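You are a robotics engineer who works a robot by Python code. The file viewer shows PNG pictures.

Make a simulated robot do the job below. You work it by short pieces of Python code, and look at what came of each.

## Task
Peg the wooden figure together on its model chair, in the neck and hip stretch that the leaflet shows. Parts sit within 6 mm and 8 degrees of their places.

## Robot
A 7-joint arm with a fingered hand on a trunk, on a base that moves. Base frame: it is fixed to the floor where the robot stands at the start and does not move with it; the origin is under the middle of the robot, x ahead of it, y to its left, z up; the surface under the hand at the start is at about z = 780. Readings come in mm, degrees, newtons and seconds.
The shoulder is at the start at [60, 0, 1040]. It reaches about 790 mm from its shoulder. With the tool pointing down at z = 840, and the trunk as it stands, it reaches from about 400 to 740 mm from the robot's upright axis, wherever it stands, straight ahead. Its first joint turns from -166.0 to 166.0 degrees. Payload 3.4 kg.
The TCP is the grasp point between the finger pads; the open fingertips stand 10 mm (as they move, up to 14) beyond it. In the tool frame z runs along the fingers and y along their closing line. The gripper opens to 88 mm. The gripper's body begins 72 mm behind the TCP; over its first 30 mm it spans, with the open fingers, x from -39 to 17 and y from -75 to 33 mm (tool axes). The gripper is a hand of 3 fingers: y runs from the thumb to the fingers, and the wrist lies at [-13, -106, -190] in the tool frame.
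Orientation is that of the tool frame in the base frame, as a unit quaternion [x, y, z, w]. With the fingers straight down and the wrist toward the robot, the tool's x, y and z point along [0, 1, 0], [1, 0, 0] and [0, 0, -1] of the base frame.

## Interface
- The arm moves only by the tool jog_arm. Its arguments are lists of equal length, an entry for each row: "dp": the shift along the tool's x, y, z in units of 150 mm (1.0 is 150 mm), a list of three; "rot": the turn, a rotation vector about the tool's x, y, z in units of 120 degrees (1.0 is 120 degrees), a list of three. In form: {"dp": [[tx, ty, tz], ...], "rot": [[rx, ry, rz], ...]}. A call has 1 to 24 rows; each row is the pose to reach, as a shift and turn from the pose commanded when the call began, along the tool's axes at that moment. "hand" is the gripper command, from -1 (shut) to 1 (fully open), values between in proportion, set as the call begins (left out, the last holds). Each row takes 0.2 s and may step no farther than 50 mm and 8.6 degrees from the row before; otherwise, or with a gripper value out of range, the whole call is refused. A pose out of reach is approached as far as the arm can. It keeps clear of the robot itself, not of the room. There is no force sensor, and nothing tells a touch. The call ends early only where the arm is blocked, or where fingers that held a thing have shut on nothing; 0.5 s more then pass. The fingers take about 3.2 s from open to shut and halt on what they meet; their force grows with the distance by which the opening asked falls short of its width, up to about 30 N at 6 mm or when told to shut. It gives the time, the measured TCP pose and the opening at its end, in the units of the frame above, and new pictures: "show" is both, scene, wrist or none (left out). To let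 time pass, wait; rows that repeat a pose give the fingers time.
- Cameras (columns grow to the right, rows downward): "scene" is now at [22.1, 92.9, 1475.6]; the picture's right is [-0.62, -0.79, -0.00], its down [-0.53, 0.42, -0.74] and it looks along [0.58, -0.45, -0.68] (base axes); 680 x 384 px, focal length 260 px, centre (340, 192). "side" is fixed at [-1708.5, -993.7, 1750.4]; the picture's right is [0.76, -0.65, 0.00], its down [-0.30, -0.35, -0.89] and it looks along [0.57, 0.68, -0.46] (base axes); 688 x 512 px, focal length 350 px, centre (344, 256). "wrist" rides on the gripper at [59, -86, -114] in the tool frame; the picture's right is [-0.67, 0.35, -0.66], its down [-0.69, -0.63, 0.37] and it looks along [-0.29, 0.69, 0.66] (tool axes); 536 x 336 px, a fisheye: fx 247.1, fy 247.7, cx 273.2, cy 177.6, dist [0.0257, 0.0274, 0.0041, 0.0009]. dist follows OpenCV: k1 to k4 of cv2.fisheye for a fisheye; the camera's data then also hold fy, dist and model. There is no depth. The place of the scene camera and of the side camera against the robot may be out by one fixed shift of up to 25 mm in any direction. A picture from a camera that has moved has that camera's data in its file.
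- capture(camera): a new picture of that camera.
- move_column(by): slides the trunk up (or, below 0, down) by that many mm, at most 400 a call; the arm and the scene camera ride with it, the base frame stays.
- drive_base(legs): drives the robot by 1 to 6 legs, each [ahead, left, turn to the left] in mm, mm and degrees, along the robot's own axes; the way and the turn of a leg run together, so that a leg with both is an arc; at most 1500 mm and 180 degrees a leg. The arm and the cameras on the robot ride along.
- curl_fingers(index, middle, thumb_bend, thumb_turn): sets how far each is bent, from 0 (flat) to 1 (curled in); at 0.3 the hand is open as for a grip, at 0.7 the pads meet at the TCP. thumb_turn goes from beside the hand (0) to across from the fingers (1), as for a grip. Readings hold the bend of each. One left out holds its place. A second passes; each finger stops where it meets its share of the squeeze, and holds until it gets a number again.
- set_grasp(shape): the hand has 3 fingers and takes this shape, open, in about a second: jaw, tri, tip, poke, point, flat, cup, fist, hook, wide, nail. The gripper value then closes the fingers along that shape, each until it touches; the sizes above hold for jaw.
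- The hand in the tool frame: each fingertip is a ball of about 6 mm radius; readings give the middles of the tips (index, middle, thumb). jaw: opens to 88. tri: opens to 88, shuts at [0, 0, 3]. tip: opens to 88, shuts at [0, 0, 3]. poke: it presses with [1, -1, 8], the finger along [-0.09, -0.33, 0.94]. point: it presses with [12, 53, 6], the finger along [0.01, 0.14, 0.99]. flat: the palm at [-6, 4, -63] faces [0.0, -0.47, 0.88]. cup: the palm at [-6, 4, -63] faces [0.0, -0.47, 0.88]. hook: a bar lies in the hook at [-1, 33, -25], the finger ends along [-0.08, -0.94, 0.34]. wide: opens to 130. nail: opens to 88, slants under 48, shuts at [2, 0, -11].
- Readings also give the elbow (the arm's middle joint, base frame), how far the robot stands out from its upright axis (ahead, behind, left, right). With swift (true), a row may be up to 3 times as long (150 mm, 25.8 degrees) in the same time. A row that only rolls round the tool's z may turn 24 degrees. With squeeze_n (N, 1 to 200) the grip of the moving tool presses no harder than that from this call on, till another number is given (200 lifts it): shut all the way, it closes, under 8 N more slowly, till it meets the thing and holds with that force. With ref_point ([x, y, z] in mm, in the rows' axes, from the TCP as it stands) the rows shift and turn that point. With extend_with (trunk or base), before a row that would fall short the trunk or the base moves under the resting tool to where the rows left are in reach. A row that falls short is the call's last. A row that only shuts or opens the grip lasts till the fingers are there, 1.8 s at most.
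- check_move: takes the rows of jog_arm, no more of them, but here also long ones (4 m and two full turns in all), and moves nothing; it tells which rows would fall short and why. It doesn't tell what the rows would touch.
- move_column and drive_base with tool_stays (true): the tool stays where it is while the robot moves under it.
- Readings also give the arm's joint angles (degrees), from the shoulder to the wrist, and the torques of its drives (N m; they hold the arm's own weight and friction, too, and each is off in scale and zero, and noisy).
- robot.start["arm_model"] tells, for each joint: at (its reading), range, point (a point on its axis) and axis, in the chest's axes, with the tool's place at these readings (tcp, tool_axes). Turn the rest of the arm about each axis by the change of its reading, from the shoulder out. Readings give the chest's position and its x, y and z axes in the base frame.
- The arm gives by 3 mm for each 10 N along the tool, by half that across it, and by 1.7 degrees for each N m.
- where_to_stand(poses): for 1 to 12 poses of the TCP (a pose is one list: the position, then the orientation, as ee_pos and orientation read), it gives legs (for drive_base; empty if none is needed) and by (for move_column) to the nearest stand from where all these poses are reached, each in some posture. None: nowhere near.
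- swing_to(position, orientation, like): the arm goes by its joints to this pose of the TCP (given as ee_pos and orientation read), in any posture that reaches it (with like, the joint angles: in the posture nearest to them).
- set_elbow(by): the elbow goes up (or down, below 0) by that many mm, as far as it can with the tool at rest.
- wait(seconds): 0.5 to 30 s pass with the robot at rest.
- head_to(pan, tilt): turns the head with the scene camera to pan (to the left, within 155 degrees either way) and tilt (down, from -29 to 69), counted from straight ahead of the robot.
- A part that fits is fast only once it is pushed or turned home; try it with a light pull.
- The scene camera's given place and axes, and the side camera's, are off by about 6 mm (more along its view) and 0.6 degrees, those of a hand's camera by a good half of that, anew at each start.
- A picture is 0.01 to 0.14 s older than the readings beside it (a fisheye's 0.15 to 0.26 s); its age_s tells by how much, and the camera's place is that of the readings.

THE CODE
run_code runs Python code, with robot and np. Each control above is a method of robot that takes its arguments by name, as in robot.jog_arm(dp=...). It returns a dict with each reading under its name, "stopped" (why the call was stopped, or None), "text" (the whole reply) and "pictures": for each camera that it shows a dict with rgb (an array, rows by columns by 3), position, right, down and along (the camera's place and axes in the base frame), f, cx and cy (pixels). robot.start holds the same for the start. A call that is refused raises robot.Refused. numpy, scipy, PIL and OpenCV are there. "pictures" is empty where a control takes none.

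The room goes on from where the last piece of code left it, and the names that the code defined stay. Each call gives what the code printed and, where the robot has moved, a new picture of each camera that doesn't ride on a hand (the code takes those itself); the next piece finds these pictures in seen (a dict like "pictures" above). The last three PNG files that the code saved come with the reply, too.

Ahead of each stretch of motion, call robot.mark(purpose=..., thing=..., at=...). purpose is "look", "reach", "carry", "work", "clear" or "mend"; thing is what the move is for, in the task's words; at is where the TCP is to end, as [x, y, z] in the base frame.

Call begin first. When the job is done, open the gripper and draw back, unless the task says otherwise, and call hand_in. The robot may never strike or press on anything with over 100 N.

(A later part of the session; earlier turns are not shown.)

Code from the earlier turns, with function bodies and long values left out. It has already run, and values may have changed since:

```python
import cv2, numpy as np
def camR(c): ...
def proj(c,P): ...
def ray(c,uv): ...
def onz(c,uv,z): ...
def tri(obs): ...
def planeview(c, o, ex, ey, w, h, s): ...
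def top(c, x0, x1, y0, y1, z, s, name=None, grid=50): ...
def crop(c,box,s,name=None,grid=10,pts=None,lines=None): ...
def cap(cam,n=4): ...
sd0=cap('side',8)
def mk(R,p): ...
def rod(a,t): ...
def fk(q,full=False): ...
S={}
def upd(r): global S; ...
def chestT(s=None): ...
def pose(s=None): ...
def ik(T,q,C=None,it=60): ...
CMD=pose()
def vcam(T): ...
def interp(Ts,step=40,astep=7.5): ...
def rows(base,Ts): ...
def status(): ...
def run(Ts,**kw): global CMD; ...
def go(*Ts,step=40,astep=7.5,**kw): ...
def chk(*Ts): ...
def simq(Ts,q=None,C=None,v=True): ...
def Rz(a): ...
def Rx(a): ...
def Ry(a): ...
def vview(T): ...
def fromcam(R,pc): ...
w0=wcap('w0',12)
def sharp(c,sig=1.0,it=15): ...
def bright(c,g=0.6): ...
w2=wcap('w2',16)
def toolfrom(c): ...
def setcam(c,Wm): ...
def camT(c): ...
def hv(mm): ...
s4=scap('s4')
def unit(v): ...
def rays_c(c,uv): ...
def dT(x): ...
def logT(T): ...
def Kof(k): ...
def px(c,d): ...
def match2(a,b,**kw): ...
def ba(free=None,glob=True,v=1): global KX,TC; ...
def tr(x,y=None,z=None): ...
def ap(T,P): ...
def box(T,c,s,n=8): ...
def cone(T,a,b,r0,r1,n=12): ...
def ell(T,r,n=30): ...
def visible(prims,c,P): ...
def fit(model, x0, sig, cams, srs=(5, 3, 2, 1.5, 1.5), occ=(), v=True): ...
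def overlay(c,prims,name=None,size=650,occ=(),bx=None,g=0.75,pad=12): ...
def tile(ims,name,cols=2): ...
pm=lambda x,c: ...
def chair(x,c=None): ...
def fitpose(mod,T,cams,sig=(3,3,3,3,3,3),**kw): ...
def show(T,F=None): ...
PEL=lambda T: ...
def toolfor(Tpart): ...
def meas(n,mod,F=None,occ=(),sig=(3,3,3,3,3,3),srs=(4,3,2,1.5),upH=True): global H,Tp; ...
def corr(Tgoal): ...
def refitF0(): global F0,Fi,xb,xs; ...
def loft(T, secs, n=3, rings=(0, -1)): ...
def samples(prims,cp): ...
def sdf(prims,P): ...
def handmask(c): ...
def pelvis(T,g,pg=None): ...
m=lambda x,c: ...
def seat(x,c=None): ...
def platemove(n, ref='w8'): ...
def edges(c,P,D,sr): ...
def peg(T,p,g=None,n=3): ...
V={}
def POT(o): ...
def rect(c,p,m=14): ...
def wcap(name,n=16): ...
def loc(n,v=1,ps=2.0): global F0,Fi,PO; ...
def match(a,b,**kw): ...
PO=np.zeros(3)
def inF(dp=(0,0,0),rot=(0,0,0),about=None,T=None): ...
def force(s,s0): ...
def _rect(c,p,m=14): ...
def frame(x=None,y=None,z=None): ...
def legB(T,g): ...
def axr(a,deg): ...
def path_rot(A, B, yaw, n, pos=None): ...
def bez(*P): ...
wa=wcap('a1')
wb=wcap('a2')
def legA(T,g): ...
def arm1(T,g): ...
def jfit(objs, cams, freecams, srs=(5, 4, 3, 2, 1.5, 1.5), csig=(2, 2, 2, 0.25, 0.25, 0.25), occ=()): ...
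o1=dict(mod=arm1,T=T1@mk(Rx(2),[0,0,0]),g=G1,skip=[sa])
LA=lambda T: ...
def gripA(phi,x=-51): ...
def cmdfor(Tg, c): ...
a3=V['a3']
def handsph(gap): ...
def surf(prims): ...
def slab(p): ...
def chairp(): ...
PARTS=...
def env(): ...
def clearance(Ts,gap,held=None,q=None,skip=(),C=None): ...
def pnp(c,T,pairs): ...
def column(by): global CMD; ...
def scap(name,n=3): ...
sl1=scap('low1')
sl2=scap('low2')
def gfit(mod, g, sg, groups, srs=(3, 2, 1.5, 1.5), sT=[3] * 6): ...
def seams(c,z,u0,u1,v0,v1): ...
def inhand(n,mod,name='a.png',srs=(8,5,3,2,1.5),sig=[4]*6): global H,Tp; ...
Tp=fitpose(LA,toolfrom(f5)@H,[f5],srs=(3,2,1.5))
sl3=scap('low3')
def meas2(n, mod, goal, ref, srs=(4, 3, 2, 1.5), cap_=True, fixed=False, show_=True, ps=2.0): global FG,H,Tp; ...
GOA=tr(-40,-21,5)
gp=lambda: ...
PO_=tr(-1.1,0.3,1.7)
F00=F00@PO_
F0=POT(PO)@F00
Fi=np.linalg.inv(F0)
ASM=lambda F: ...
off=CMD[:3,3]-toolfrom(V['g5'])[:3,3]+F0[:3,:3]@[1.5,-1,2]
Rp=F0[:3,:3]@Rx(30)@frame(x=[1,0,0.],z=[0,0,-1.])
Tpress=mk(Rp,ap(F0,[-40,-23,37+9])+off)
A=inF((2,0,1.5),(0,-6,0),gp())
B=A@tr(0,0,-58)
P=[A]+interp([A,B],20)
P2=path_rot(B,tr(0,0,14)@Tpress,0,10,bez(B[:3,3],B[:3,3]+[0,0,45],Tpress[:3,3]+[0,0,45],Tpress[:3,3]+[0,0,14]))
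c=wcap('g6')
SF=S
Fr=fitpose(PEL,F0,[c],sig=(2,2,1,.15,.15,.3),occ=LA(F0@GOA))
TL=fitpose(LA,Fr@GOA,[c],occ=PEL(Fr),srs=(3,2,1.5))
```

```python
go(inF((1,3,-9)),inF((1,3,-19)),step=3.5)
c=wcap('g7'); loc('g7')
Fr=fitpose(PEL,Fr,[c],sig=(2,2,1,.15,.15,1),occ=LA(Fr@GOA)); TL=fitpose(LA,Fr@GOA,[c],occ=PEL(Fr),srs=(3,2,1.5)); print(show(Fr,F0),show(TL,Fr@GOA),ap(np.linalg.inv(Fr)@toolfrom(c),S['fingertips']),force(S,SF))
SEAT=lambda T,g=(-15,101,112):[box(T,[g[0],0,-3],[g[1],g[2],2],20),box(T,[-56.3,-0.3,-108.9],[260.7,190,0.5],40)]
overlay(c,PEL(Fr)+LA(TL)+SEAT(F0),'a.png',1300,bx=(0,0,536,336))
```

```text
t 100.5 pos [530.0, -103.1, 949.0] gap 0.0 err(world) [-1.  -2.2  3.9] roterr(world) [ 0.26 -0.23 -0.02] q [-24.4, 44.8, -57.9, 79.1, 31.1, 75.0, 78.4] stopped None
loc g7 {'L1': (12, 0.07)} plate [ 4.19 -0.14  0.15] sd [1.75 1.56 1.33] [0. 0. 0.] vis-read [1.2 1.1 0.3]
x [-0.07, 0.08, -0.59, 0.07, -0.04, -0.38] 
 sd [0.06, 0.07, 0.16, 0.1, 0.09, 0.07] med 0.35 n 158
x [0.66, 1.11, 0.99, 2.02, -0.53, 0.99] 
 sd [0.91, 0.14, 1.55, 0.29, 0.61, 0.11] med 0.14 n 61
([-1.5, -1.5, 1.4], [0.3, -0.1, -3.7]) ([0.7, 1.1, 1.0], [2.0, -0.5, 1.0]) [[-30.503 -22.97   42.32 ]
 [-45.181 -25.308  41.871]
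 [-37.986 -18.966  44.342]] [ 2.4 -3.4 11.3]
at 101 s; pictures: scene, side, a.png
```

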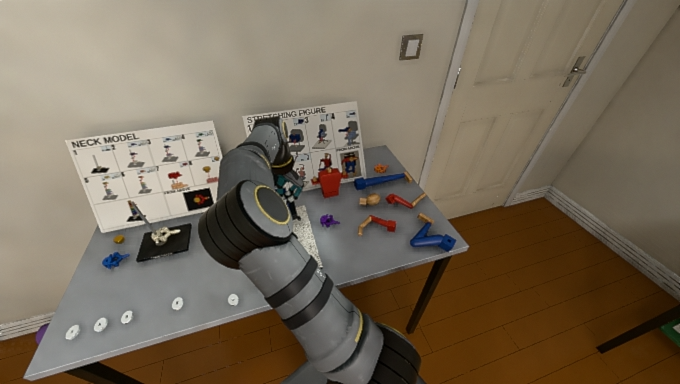

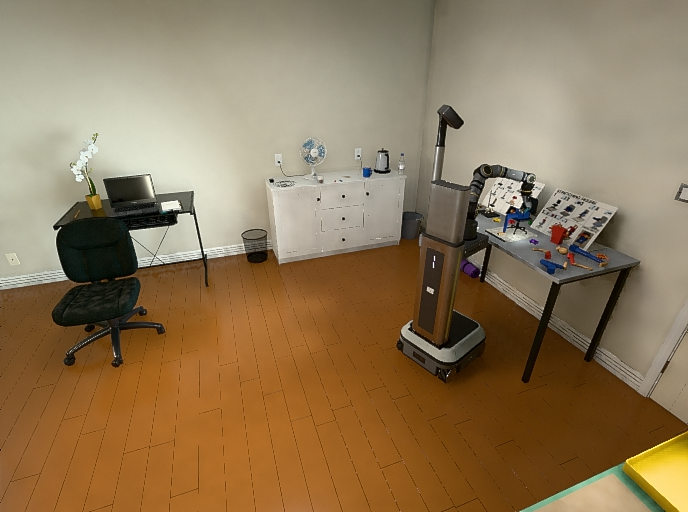

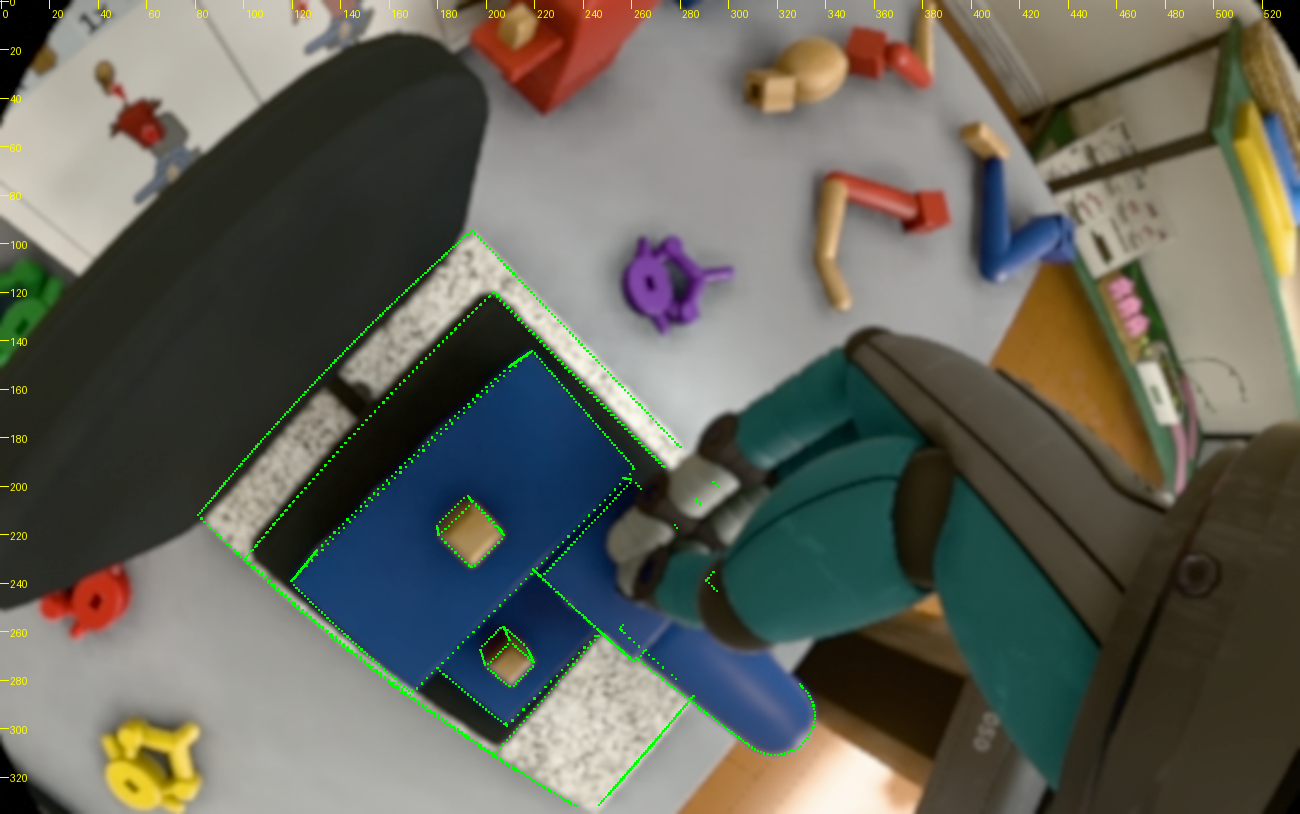

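```python
def legB(T,g):
    bx,by,bz=g[:3]; h=g[3:6]; k=g[6:9]; a=g[9:12]; r0,r1,r2,r3=g[12:16]; f=g[16:19]; fs=g[19:22]
    return [box(T,[0,0,bz/2],[bx,by,bz],10),box(T,[0,0,0.05],[g[22],g[22],0.1],2),cone(T,h,k,r0,r1,18),ell(T@tr(k),[r1]*3,20),cone(T,k,a,r2,r3,20),box(T,f,fs,5)]
f=unit([.98,.19,0]); t=np.radians(22)
TB=mk(frame(x=-(f*np.cos(t)+np.array([0,0,np.sin(t)])),z=f*np.sin(t)-np.array([0,0,np.cos(t)])),[189,-463,818])
TB=pnp(sl1,TB,[((-18,-17,0),(499.5,111)),((18,-17,0),(515.5,117.5)),((18,17,0),(511,125)),((-18,17,0),(494,117.5)),((18,17,32),(503,137)),((-18,17,32),(486.5,129.5))]) if False else TB
for nm,o in [('sock',[(s4,(449,240.3)),(sl1,(506,117.7)),(sl2,(531,63))]),('knee',[(s4,(413.5,242.5)),(sl1,(450,126)),(sl2,(466,76)),(wb,(252,64))]),('ankle',[(s4,(429,222)),(sl1,(470,108)),(wa,(283,129))]),('c1',[(s4,(445.5,234)),(sl1,(499.5,111))]),('c2',[(s4,(455.5,239.5)),(sl1,(515.5,117.5))]),('c3',[(s4,(452,246.5)),(sl1,(511,125))]),('c4',[(s4,(442.5,241.5)),(sl1,(494,117.5))])]:
    p,r=tri(o); print(nm,p,ap(np.linalg.inv(TB),p),r)
GB=[35.6,33.8,32,-17,3,18,-87,60,55,-78,-48,55,16,13.6,12.7,8.4,-95,-54,55,51.5,12,20,11.5]
tile([overlay(c,legB(TB,GB)) for c in [s4,sl1,sl3,wb]],'a.png')
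```

```text
sock [ 188.058 -460.111  821.656] [-1.022  3.016 -3.53 ] [array([0. , 0.1]), array([-0. , -0.4]), array([-0. ,  0.3])]
knee [ 259.218 -389.508  796.187] [-68.713  58.783  51.288] [array([ 0.2, -0.4]), array([ 0.2, -0. ]), array([-0.2,  0.2]), array([-0.1,  0.9])]
ankle [ 280.011 -492.787  797.464] [-69.892 -46.565  50.387] [array([0.2, 0.3]), array([-0.8,  0.4]), array([ 0.8, -0.6])]
c1 [ 207.983 -469.723  824.769] [-18.628 -10.213   0.225] [array([0.1, 0. ]), array([-0.2, -0. ])]
c2 [ 178.339 -481.103  818.684] [ 12.642 -15.743  -5.846] [array([0.1, 0. ]), array([-0.2, -0. ])]
c3 [ 171.534 -454.629  813.619] [16.062 11.542 -1.764] [array([-0.1, -0. ]), array([0.1, 0. ])]
c4 [ 199.551 -439.563  822.562] [-15.449  21.001   1.322] [array([-0.7, -0.3]), array([1.2, 0.3])]
at 101 s; pictures: a.png
```

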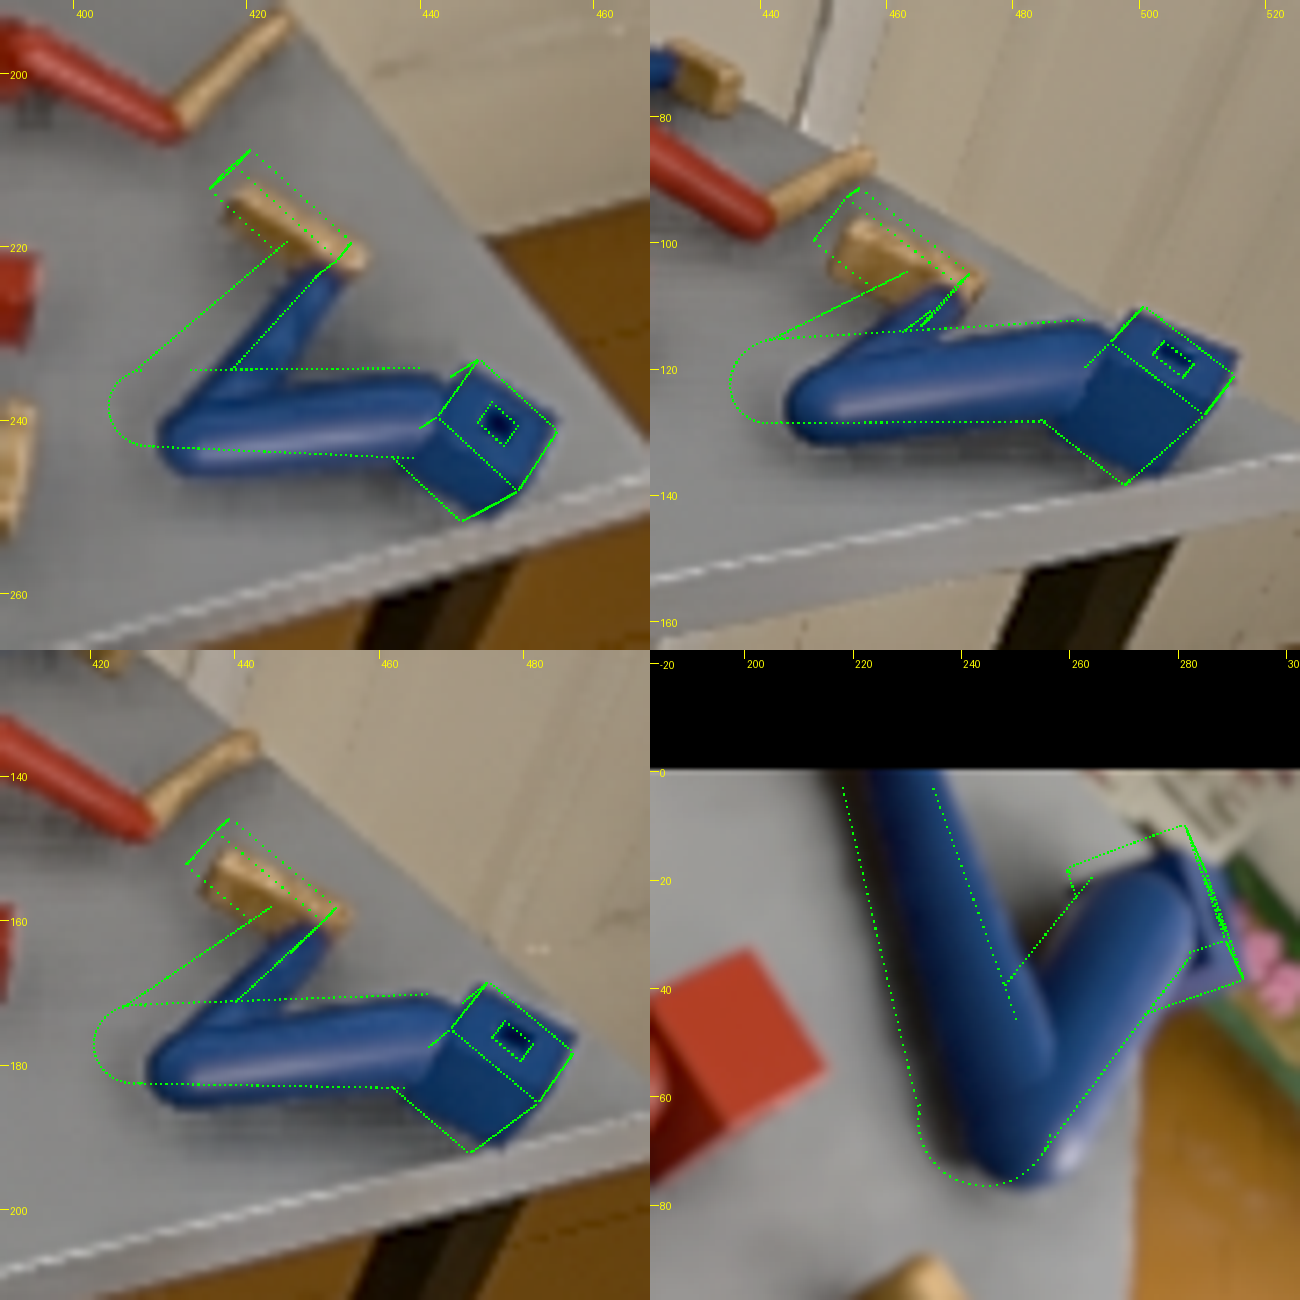

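```python
xb_=unit(np.array([174.9,-467.9,816.1])-[203.8,-454.6,823.7]); yb_=unit(np.array([185.5,-447.1,818.1])-[193.2,-475.4,821.7])
TB=mk(frame(x=xb_+np.array([0,0.07,0]),y=yb_),[188.5,-460.5,820.5]); Bi=np.linalg.inv(TB)
k=ap(Bi,[259.2,-389.5,796]); a=ap(Bi,[280,-493,797]); print(k,a)
GB=[35.6,33.8,32,-20,3,18,*k,*a,16,13.6,12.7,8.4,a[0]-17,a[1]-6,a[2],51.5,12,20,11.5]
oB=dict(mod=legB,T=TB,g=GB,sg=[.3,.3,.3,0,4,4,4,4,4,4,2,4,1,1,1,1,4,4,4,1,1,1,1],sT=[3,3,3,6,6,6])
o1['skip']=[]; o1['sg']=1; o1['sT']=[1]*6
jfit([oB,o1],[s4,sl1,sl2,sl3,wb,a3,w0],[sl1,sl2,sl3],csig=(1,1,1,.08,.08,.08),srs=(5,4,3,3,2,1.5,1.5))
LB=lambda T:legB(T,oB['g'])
tile([overlay(c,LB(oB['T'])) for c in [s4,sl1,sl2,wb]],'a.png')
```

```text
[-82.859  47.229  39.288] [-66.19  -56.569  48.986]
legB ([188.5, -460.0, 820.0], [-175.4, 11.9, -162.5]) [35.5, 33.6, 32.1, -20.0, 0.4, 15.4, -80.8, 49.4, 37.1, -70.1, -56.7, 46.9, 15.3, 13.7, 12.7, 8.0, -87.3, -62.8, 46.6, 52.6, 12.5, 18.6, 10.5]
arm1 ([337.3, -388.1, 799.1], [179.3, 84.8, -146.5]) [26.1, 25.1, 25.5, -5.0, 27.4, 10.1, -22.8, 86.8, 8.6, 8.6, 28.5, 111.7, 6.6, 56.6, 105.0, 6.8]
cam low1 [-0.12  0.31  0.13 -0.03 -0.01  0.01] vis-read 
cam low2 [-0.38  1.23 -0.21 -0.06 -0.02  0.01] vis-read 
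cam low3 [-0.75  0.54 -0.68 -0.03 -0.02  0.06] vis-read
at 101 s; pictures: a.png
```

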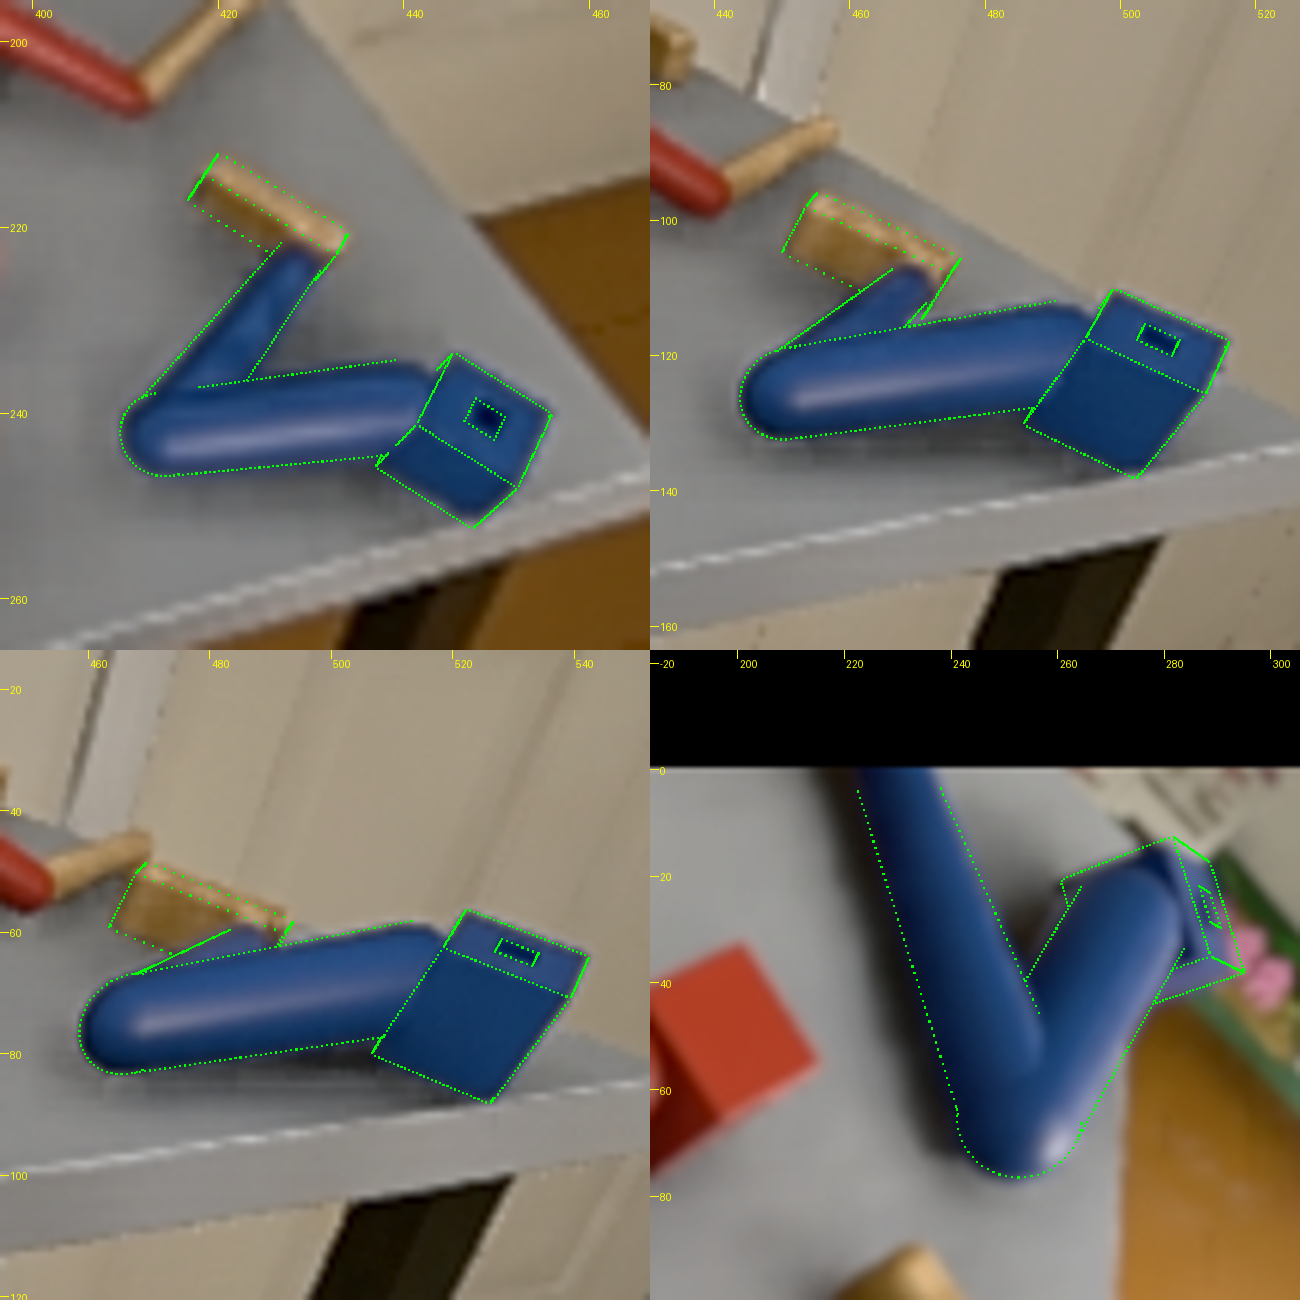

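```python
GOB=tr(-40,21,5); gB=oB['g']; hB=gB[3:6]; kB=gB[6:9]; dB=unit(kB-hB); TB=oB['T']
def chairp(): return [box(F0,[-15,0,-7],[102,112,14],0),box(F0,[56,0,74],[12,100,100],0),box(F0,[-56.3,0,-116.2],[260,190,15],0),cone(F0,[-16,0,-10],[-16,0,-90],7,7,0)]+[cone(F0,[-16,0,-80],[-16+68*np.cos(a),68*np.sin(a),-95],6,7,0) for a in np.radians([0,72,144,216,288])]
def gripB(t,rho,depth=23,phi=0):
    dn=TB[:3,:3].T@[0,0,-1.]; R=frame(x=dB,z=dn)@Rx(-rho)@Ry(phi)
    return mk(R,hB+t*dB)@tr(0,0,depth)
def handpts(gap):
    s=handsph(gap); s=np.delete(s,[14,15],0)
    b=np.array([[x,y,z,4] for x in(-35,-11,13) for y in(-71,-45,-20,5,29) for z in(-76,-98)],float)
    return np.vstack([s,b])
def hclear(T,gap,keys):
    hs=handpts(gap); E=env(); d={k:sdf(E[k],ap(T,hs[:,:3]))-hs[:,3] for k in keys}
    return ' '.join('%s:%d(%d)'%(k,v.min(),v.argmin()) for k,v in d.items())
print(show(TB@gripB(45,0)),(TB@gripB(45,0))[:3,:3])
for t in (35,45,55):
    for rho in (20,35,50,65,80,100,120):
        T=F0@GOB@gripB(t,rho); print(t,rho,hclear(T,0,['chair','pelvis','legA','table']),'| open',hclear(T,45,['chair','pelvis','legA']),np.round(ap(Fi@T,[-13,-106,-190])))
```

```text
([234.7, -421.1, 779.5], [180.0, 8.8, 53.6]) [[ 0.586  0.805 -0.091]
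 [ 0.795 -0.593 -0.124]
 [-0.154  0.    -0.988]]
35 20 chair:0(15) pelvis:23(13) legA:4(6) table:-43(16) | open chair:0(15) pelvis:23(13) legA:0(6) [ -25.  161. -117.]
35 35 chair:1(24) pelvis:22(24) legA:10(6) table:-5(16) | open chair:1(24) pelvis:22(24) legA:3(4) [  4. 181. -79.]
35 50 chair:3(10) pelvis:17(10) legA:14(4) table:38(16) | open chair:3(10) pelvis:17(10) legA:7(1) [ 28. 191. -35.]
35 65 chair:-5(10) pelvis:14(10) legA:17(4) table:74(29) | open chair:-5(10) pelvis:14(10) legA:9(1) [ 45. 190.  14.]
35 80 chair:-4(10) pelvis:13(8) legA:17(1) table:87(29) | open chair:-4(10) pelvis:13(8) legA:15(1) [ 53. 179.  64.]
35 100 chair:-6(8) pelvis:10(8) legA:17(1) table:104(6) | open chair:-6(8) pelvis:10(8) legA:26(1) [ 51. 149. 125.]
35 120 chair:-3(8) pelvis:10(6) legA:22(1) table:107(6) | open chair:-3(8) pelvis:13(8) legA:22(2) [ 33. 105. 175.]
45 20 chair:5(14) pelvis:26(24) legA:11(6) table:-40(16) | open chair:5(14) pelvis:26(24) legA:5(6) [ -33.  167. -114.]
45 35 chair:5(24) pelvis:24(26) legA:15(6) table:-3(16) | open chair:5(24) pelvis:24(26) legA:9(4) [ -4. 187. -77.]
45 50 chair:1(26) pelvis:22(26) legA:20(4) table:41(16) | open chair:1(26) pelvis:22(26) legA:13(4) [ 20. 197. -32.]
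45 65 chair:2(10) pelvis:21(10) legA:23(4) table:77(29) | open chair:2(10) pelvis:21(10) legA:15(1) [ 37. 196.  17.]
45 80 chair:2(10) pelvis:21(8) legA:23(1) table:90(29) | open chair:2(10) pelvis:21(8) legA:20(1) [ 46. 185.  66.]
45 100 chair:2(8) pelvis:19(8) legA:24(1) table:107(6) | open chair:2(8) pelvis:19(8) legA:30(1) [ 44. 155. 128.]
45 120 chair:3(8) pelvis:18(6) legA:28(1) table:110(6) | open chair:3(8) pelvis:20(8) legA:28(2) [ 26. 111. 178.]
55 20 chair:6(24) pelvis:29(24) legA:17(6) table:-37(16) | open chair:6(24) pelvis:29(24) legA:11(6) [ -40.  173. -112.]
55 35 chair:8(26) pelvis:27(26) legA:21(6) table:0(16) | open chair:8(26) pelvis:27(26) legA:16(4) [-11. 193. -74.]
55 50 chair:4(26) pelvis:26(26) legA:27(4) table:44(16) | open chair:4(26) pelvis:26(26) legA:19(4) [ 13. 203. -29.]
55 65 chair:10(26) pelvis:27(26) legA:29(4) table:80(29) | open chair:10(26) pelvis:27(26) legA:22(1) [ 30. 203.  19.]
55 80 chair:11(10) pelvis:29(10) legA:30(1) table:93(29) | open chair:11(10) pelvis:29(10) legA:26(1) [ 38. 191.  69.]
55 100 chair:12(8) pelvis:28(8) legA:30(1) table:110(6) | open chair:12(8) pelvis:28(8) legA:36(1) [ 36. 161. 131.]
55 120 chair:12(8) pelvis:28(6) legA:34(1) table:112(6) | open chair:12(8) pelvis:29(8) legA:35(2) [ 18. 117. 180.]
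at 101 s; pictures: none, as the robot has not moved
```

```python
g7=V['g7']; g6=V['g6']; a7=V['a7']; loc('a7'); PO=g7['po'].copy()
ims=[]
for c in [sl1,sl3,wa,g7,a7,w0]:
    u=proj(c,np.array([440,-480,800.])); h=int(np.ptp(proj(c,np.array([[500,-370,800],[380,-600,800.],[360,-500,800]])),axis=0).max()*.62); ims.append(crop(bright(sharp(c,.8,8),.6),(int(u[0]-h),int(u[1]-h*.66),int(u[0]+h),int(u[1]+h*.66)),325/h))
tile(ims,'a.png')
tile([crop(bright(sl1,.6),(195,10,280,95),7.6),crop(bright(sl1,.6),(285,25,360,100),8.6),crop(bright(sl3,.6),(200,70,290,160),7.2),crop(bright(g7,.6),(180,0,280,100),6.5)],'b.png')
for z in (760,790,820): print(onz(sd0,(489,236.5),z),onz(sd0,(481,232),z))
```

```text
loc a7 {'plate': (377, 0.07)} plate [ 4.19 -0.14  0.15] sd [0.74 0.96 0.74] [0. 0. 0.] vis-read [-1.2  1.1  1. ]
[449.722  23.524 760.   ] [477.28   99.555 760.   ]
[384.348  -7.288 790.   ] [411.071  66.44  790.   ]
[318.974 -38.101 820.   ] [344.862  33.324 820.   ]
at 101 s; pictures: a.png, b.png
```

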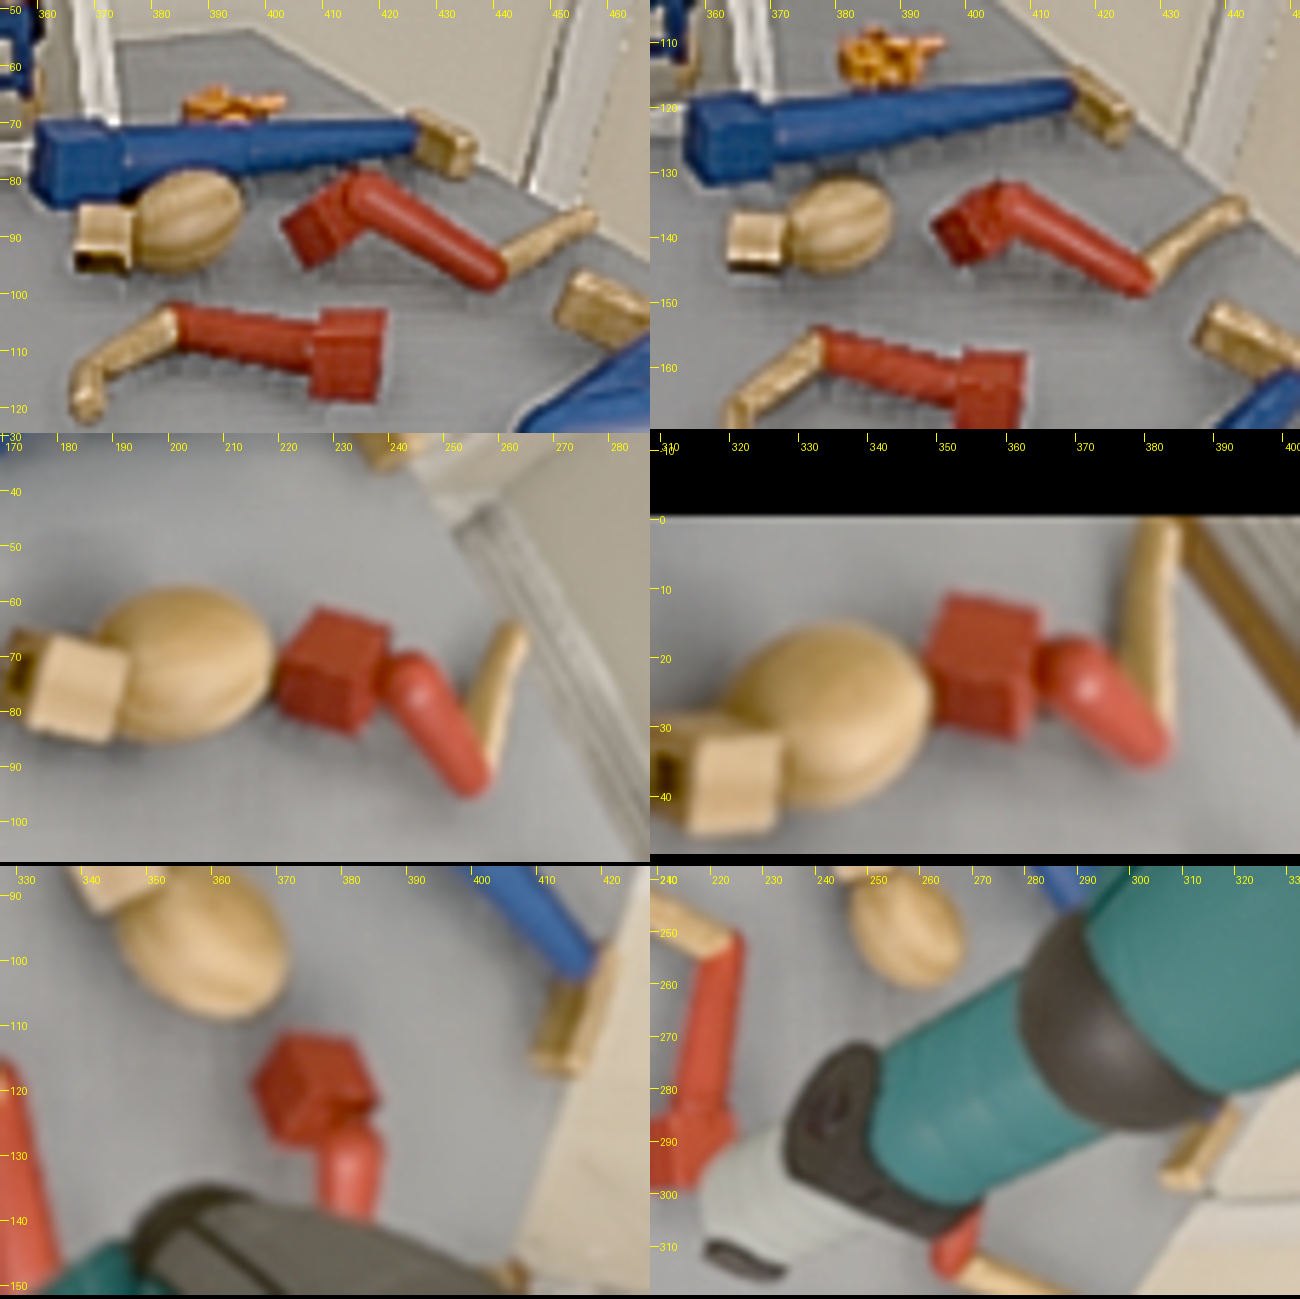

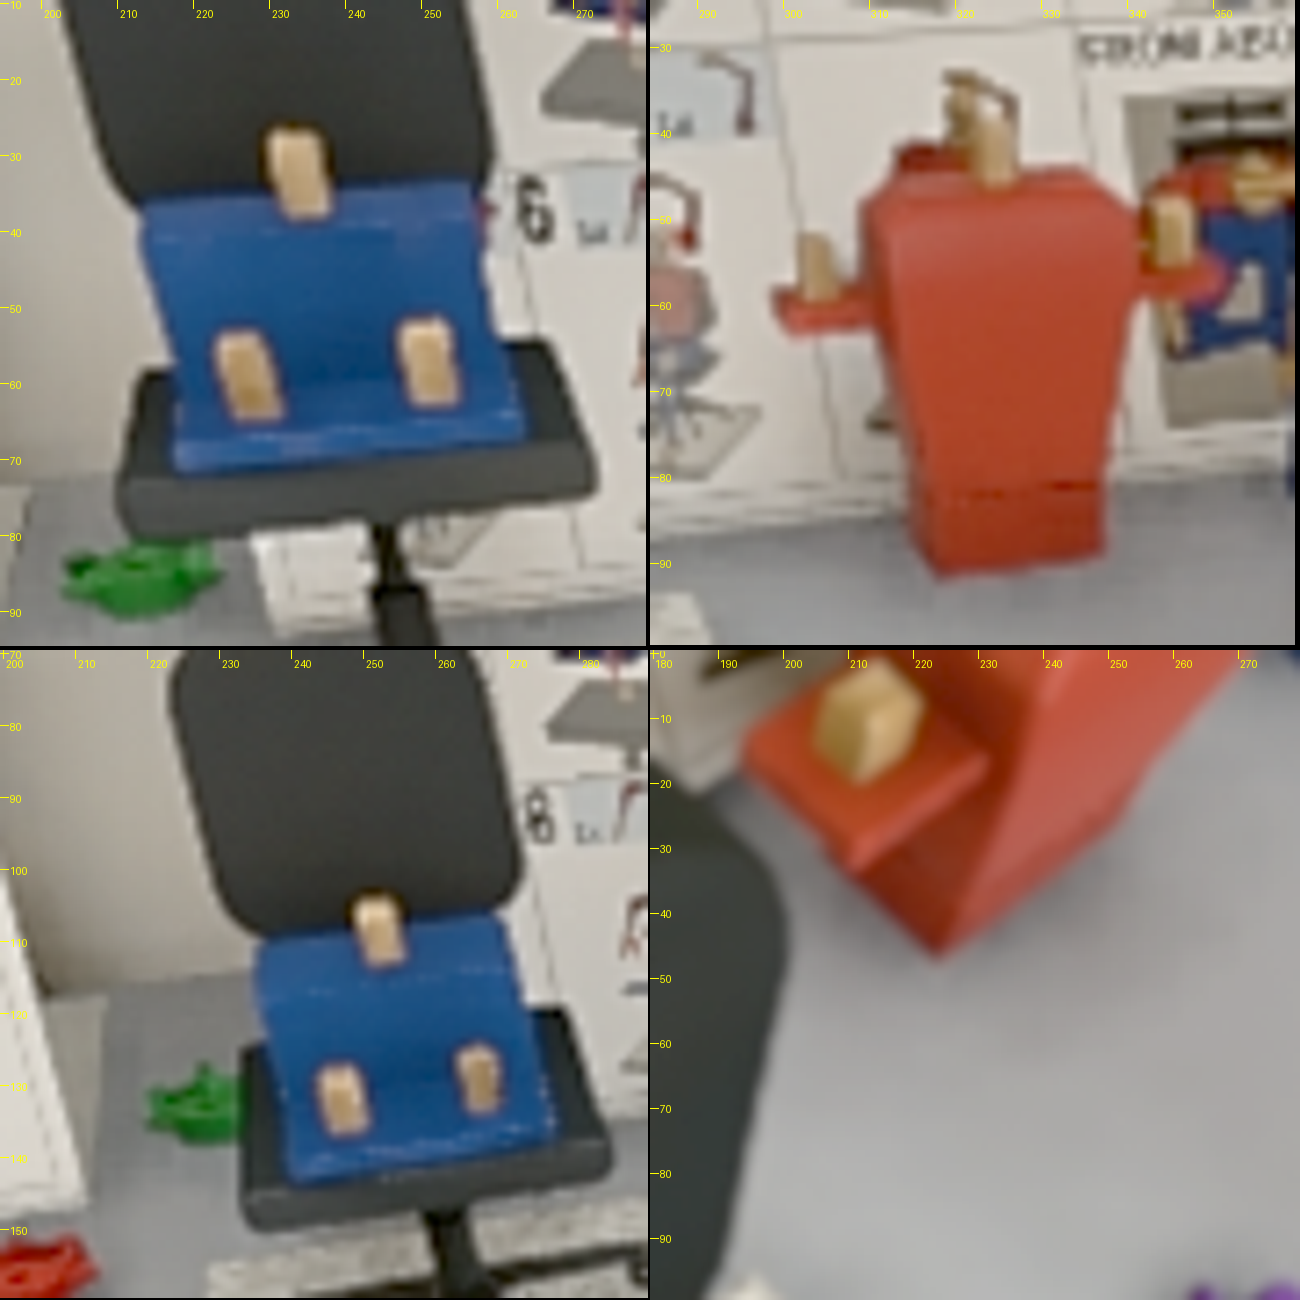

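```python
for nm,o in [('n1',[(wa,(176,66)),(g7,(314,31)),(w2,(303.5,300)),(sl1,(367.5,85))]),('n2',[(wa,(173,83)),(g7,(313,45.5)),(w2,(290,305.5)),(sl1,(367,92.5))]),('n3',[(wa,(187,86)),(g7,(325.5,45)),(w2,(296,319)),(sl1,(376,93))]),('n4',[(wa,(192,69)),(g7,(326.5,31)),(w2,(309.5,313)),(sl1,(376.5,85.5))]),('hc',[(wa,(202,71)),(g7,(333,28)),(w2,(314,323)),(sl1,(386,87)),(a7,(358.5,96))]),
  ('sh',[(wa,(242,74.5)),(g7,(369,22)),(sl1,(417,82.5)),(a7,(381,131))]),('el',[(wa,(252.5,91)),(g7,(378.5,32)),(sl1,(438.5,96)),(s4,(410.5,206))]),('ha',[(wa,(261,66)),(sl1,(456,87)),(s4,(424,194))]),('bl',[(wa,(229,73)),(g7,(356,21)),(sl1,(410,88)),(a7,(376,120))]),
  ('k0',[(wa,(226,73)),(a7,(377,120)),(sl1,(407,86.5))]),('k1',[(wa,(226,61)),(a7,(371,111.5)),(g7,(350.5,10.5))]),('k2',[(wa,(239,65)),(a7,(382.5,112)),(g7,(364.5,13))]),('k3',[(wa,(220,80)),(a7,(366,119)),(g7,(348,29))])]:
    p,r=tri(o); print(nm,p,np.abs(r).max())
tile([crop(bright(sharp(c,.9,10),.55),b,650/(b[2]-b[0]),grid=5) for c,b in [(wa,(212,55,252,95)),(g7,(342,3,382,43)),(a7,(358,104,394,140)),(sl2,(403,25,438,60))]],'a.png')
```

```text
n1 [ 505.43  -380.838  809.15 ] 1.1
n2 [ 493.27  -367.657  796.056] 1.3
n3 [ 475.358 -382.402  796.966] 0.9
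n4 [ 487.401 -395.956  810.554] 1.0
hc [ 474.929 -417.32   803.897] 1.5
sh [ 421.203 -473.011  817.898] 1.9
el [ 375.483 -510.551  787.92 ] 1.0
ha [ 384.468 -599.694  788.675] 0.5
bl [ 438.517 -471.564  801.209] 1.0
k0 [ 440.27  -462.234  806.943] 2.1
k1 [ 456.965 -467.254  807.519] 6.7
k2 [ 448.605 -446.36   841.975] 3.2
k3 [ 437.816 -467.709  778.422] 1.1
at 101 s; pictures: a.png
```

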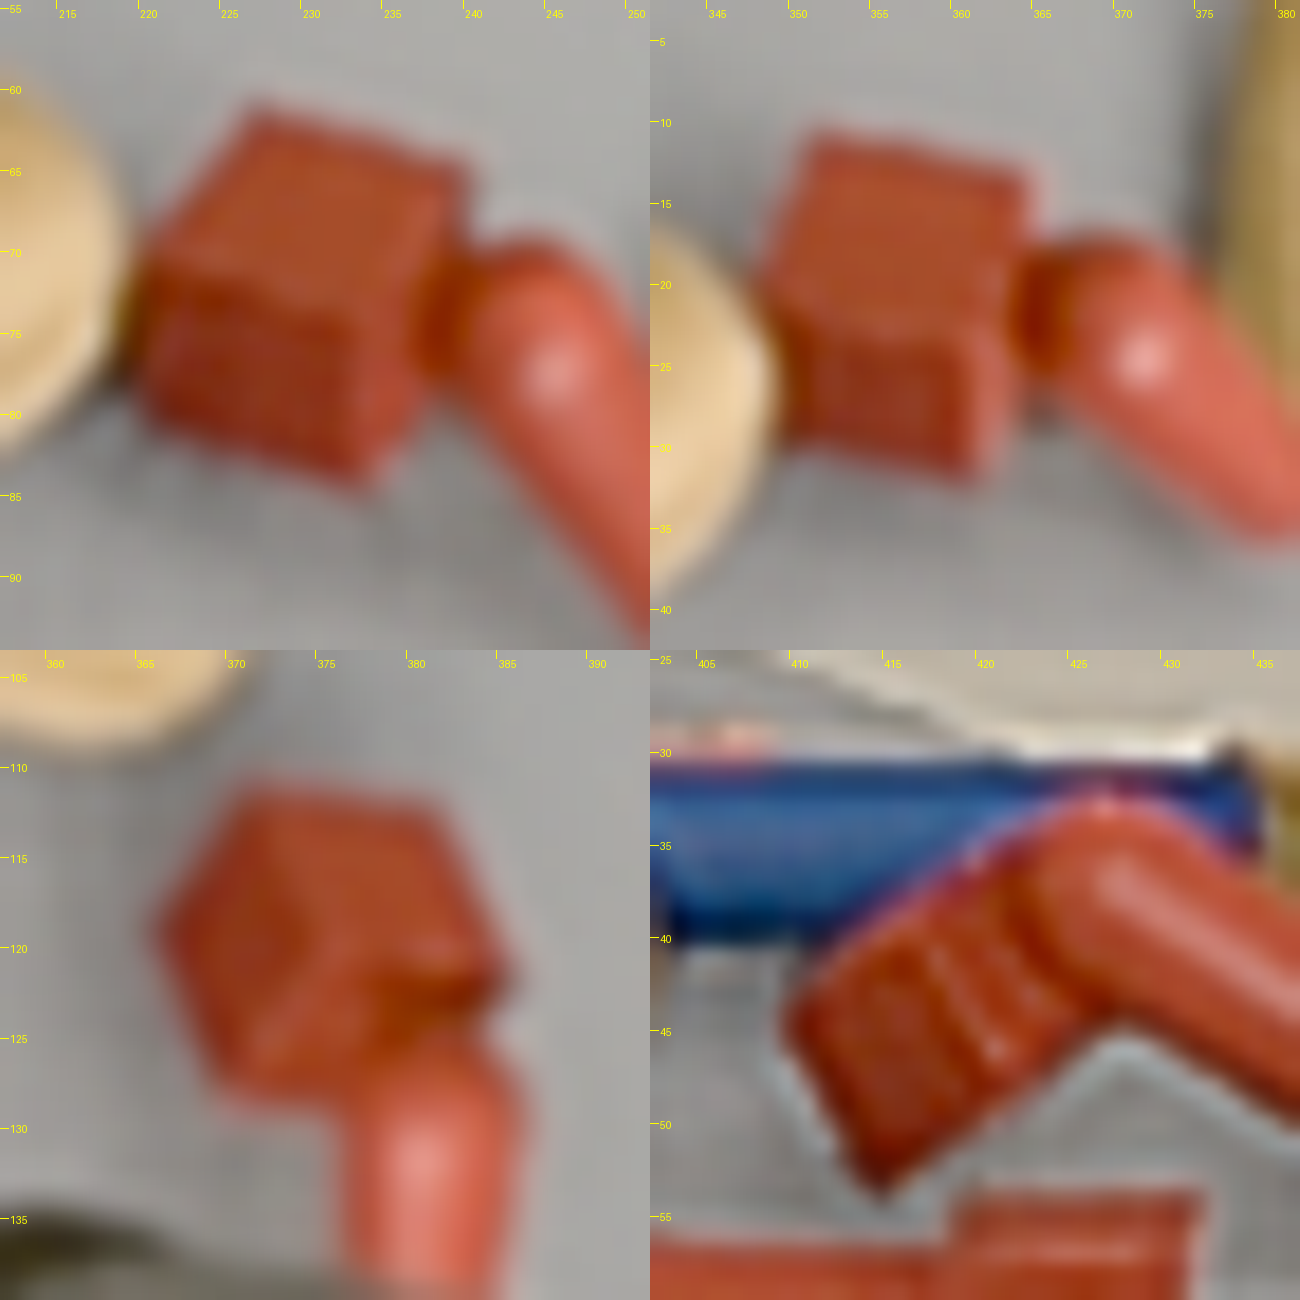

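```python
def arm2(T,g):
    bx,by,bz=g[:3]; s=g[3:6]; e=g[6:9]; h=g[9:12]; r0,r1,r2,r3=g[12:16]
    return [box(T,[0,0,bz/2],[bx,by,bz],8),cone(T,[s[0],by/2,s[2]],s,r0*.85,r0*.85,0),ell(T@tr(s),[r0]*3,16),cone(T,s,e,r0,r1,14),ell(T@tr(e),[r1]*3,14),cone(T,e,h,r2,r3,16),ell(T@tr(h),[r3]*3,8)]
def head(T,g):
    bx,by,bz,cx,cy,cz,rx,ry,rz,tl=g
    return [box(T,[0,0,bz/2],[bx,by,bz],8),box(T,[0,0,0.05],[10.8,10.8,0.1],2),ell(T@mk(Rx(tl),[cx,cy,cz]),[rx,ry,rz],50)]
R2=frame(y=[-.7,-.06,.7],z=[.7,.15,.7]); T2=mk(R2,np.array([438.5,-471.5,801])-12.8*R2[:,2]); i2=np.linalg.inv(T2)
G2=[26,25,25.5,0,24,13,*ap(i2,[375.5,-510.5,789.5]),*ap(i2,[384.5,-599.7,788]),10.1,8.6,7.5,6]
Rh=frame(y=[-.55,.59,-.59],z=[-.77,-.63,.05]); THd=mk(Rh,np.array([499.3,-374.2,802.6])-11*Rh[:,0])
o2=dict(mod=arm2,T=T2,g=G2,sg=[.3,.3,.3,1]+[5]*8+[1]*4,sT=[3,3,3,10,10,10]); oH=dict(mod=head,T=THd,g=[22,22,23,0,-12.8,46,22,21,27,25],sg=[1,1,1,1,2,2,2,2,2,8],sT=[3,3,3,5,5,5])
oB['sg']=0; oB['sT']=[0]*6; o1['sg']=0; o1['sT']=[0]*6; oB['skip']=[w2,w0,a7]; o1['skip']=[w2]; o2['skip']=[w2]
jfit([o2,oH,oB,o1],[s4,sl1,sl2,sl3,wa,g7,g6,a7,w0,w2],[g7,g6,a7],srs=(3,3,2,2,1.5,1.5))
A2=lambda T:arm2(T,o2['g']); HD=lambda T:head(T,oH['g']); A1=lambda T:arm1(T,o1['g'])
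tile([overlay(c,A2(o2['T'])+HD(oH['T']),pad=4) for c in [sl2,wa,g6,a7]],'a.png')
def rests(prims):
    rng=np.random.default_rng(0); s=surf(prims); lo=(s[:,:3]-s[:,3:]).min(0); hi=(s[:,:3]+s[:,3:]).max(0); P=rng.uniform(lo,hi,(400000,3)); ins=sdf(prims,P)<0; com=P[ins].mean(0)
    d=rng.normal(size=(400,3)); d/=np.linalg.norm(d,axis=1)[:,None]
    from scipy.optimize import minimize
    hf=lambda n:((s[:,:3]-com)@unit(n)+s[:,3]).max(); out=[]
    for n in d[:40]:
        n=unit(minimize(hf,n,method='Nelder-Mead').x)
        if all(n@m<.99 for m,h in out): out.append((n,hf(n)))
    print('com',com,'vol',ins.mean()*np.prod(hi-lo)/1000); return com,sorted(out,key=lambda o:o[1])
comB,rs=rests(LB(np.eye(4))); print(rs[:6])
```

```text
arm2 ([427.3, -473.1, 794.2], [41.9, 13.6, 93.0]) [26.0, 24.8, 25.4, -3.1, 23.7, 14.3, -30.8, 34.9, -45.8, -117.0, 20.9, -55.7, 10.1, 8.2, 7.5, 3.1]
head ([501.6, -377.0, 798.4], [-90.4, -48.2, 132.2]) [21.0, 22.1, 23.8, -1.9, -12.2, 46.6, 23.1, 20.1, 26.4, 26.7]
legB ([188.5, -460.0, 820.0], [-175.4, 11.9, -162.5]) [35.5, 33.6, 32.1, -20.0, 0.4, 15.4, -80.8, 49.4, 37.1, -70.1, -56.7, 46.9, 15.3, 13.7, 12.7, 8.0, -87.3, -62.8, 46.6, 52.6, 12.5, 18.6, 10.5]
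arm1 ([337.3, -388.1, 799.1], [179.3, 84.8, -146.5]) [26.1, 25.1, 25.5, -5.0, 27.4, 10.1, -22.8, 86.8, 8.6, 8.6, 28.5, 111.7, 6.6, 56.6, 105.0, 6.8]
cam g7 [-0.17 -0.53 -0.61 -0.25  0.27  0.32] vis-read [1.2 1.1 1.1]
cam g6 [-0.26 -0.84 -0.54 -0.26  0.33  0.36] vis-read [2.1 0.7 0.7]
cam a7 [ 1.26  0.68 -0.67 -0.05 -0.12  0.05] vis-read [-1.7  0.5  2.2]
com [-45.731   4.421  28.733] vol 139.7351200156118
[(array([0.221, 0.083, 0.972]), np.float64(17.837097842429397)), (array([-0.371, -0.015, -0.929]), np.float64(18.256747431784348)), (array([-0.274,  0.117, -0.955]), np.float64(20.5700869077967)), (array([-0.184,  0.267, -0.946]), np.float64(24.25820159991089)), (array([0.445, 0.89 , 0.104]), np.float64(39.01891438570559)), (array([ 0.384,  0.907, -0.171]), np.float64(39.62123916077248))]
at 101 s; pictures: a.png
```

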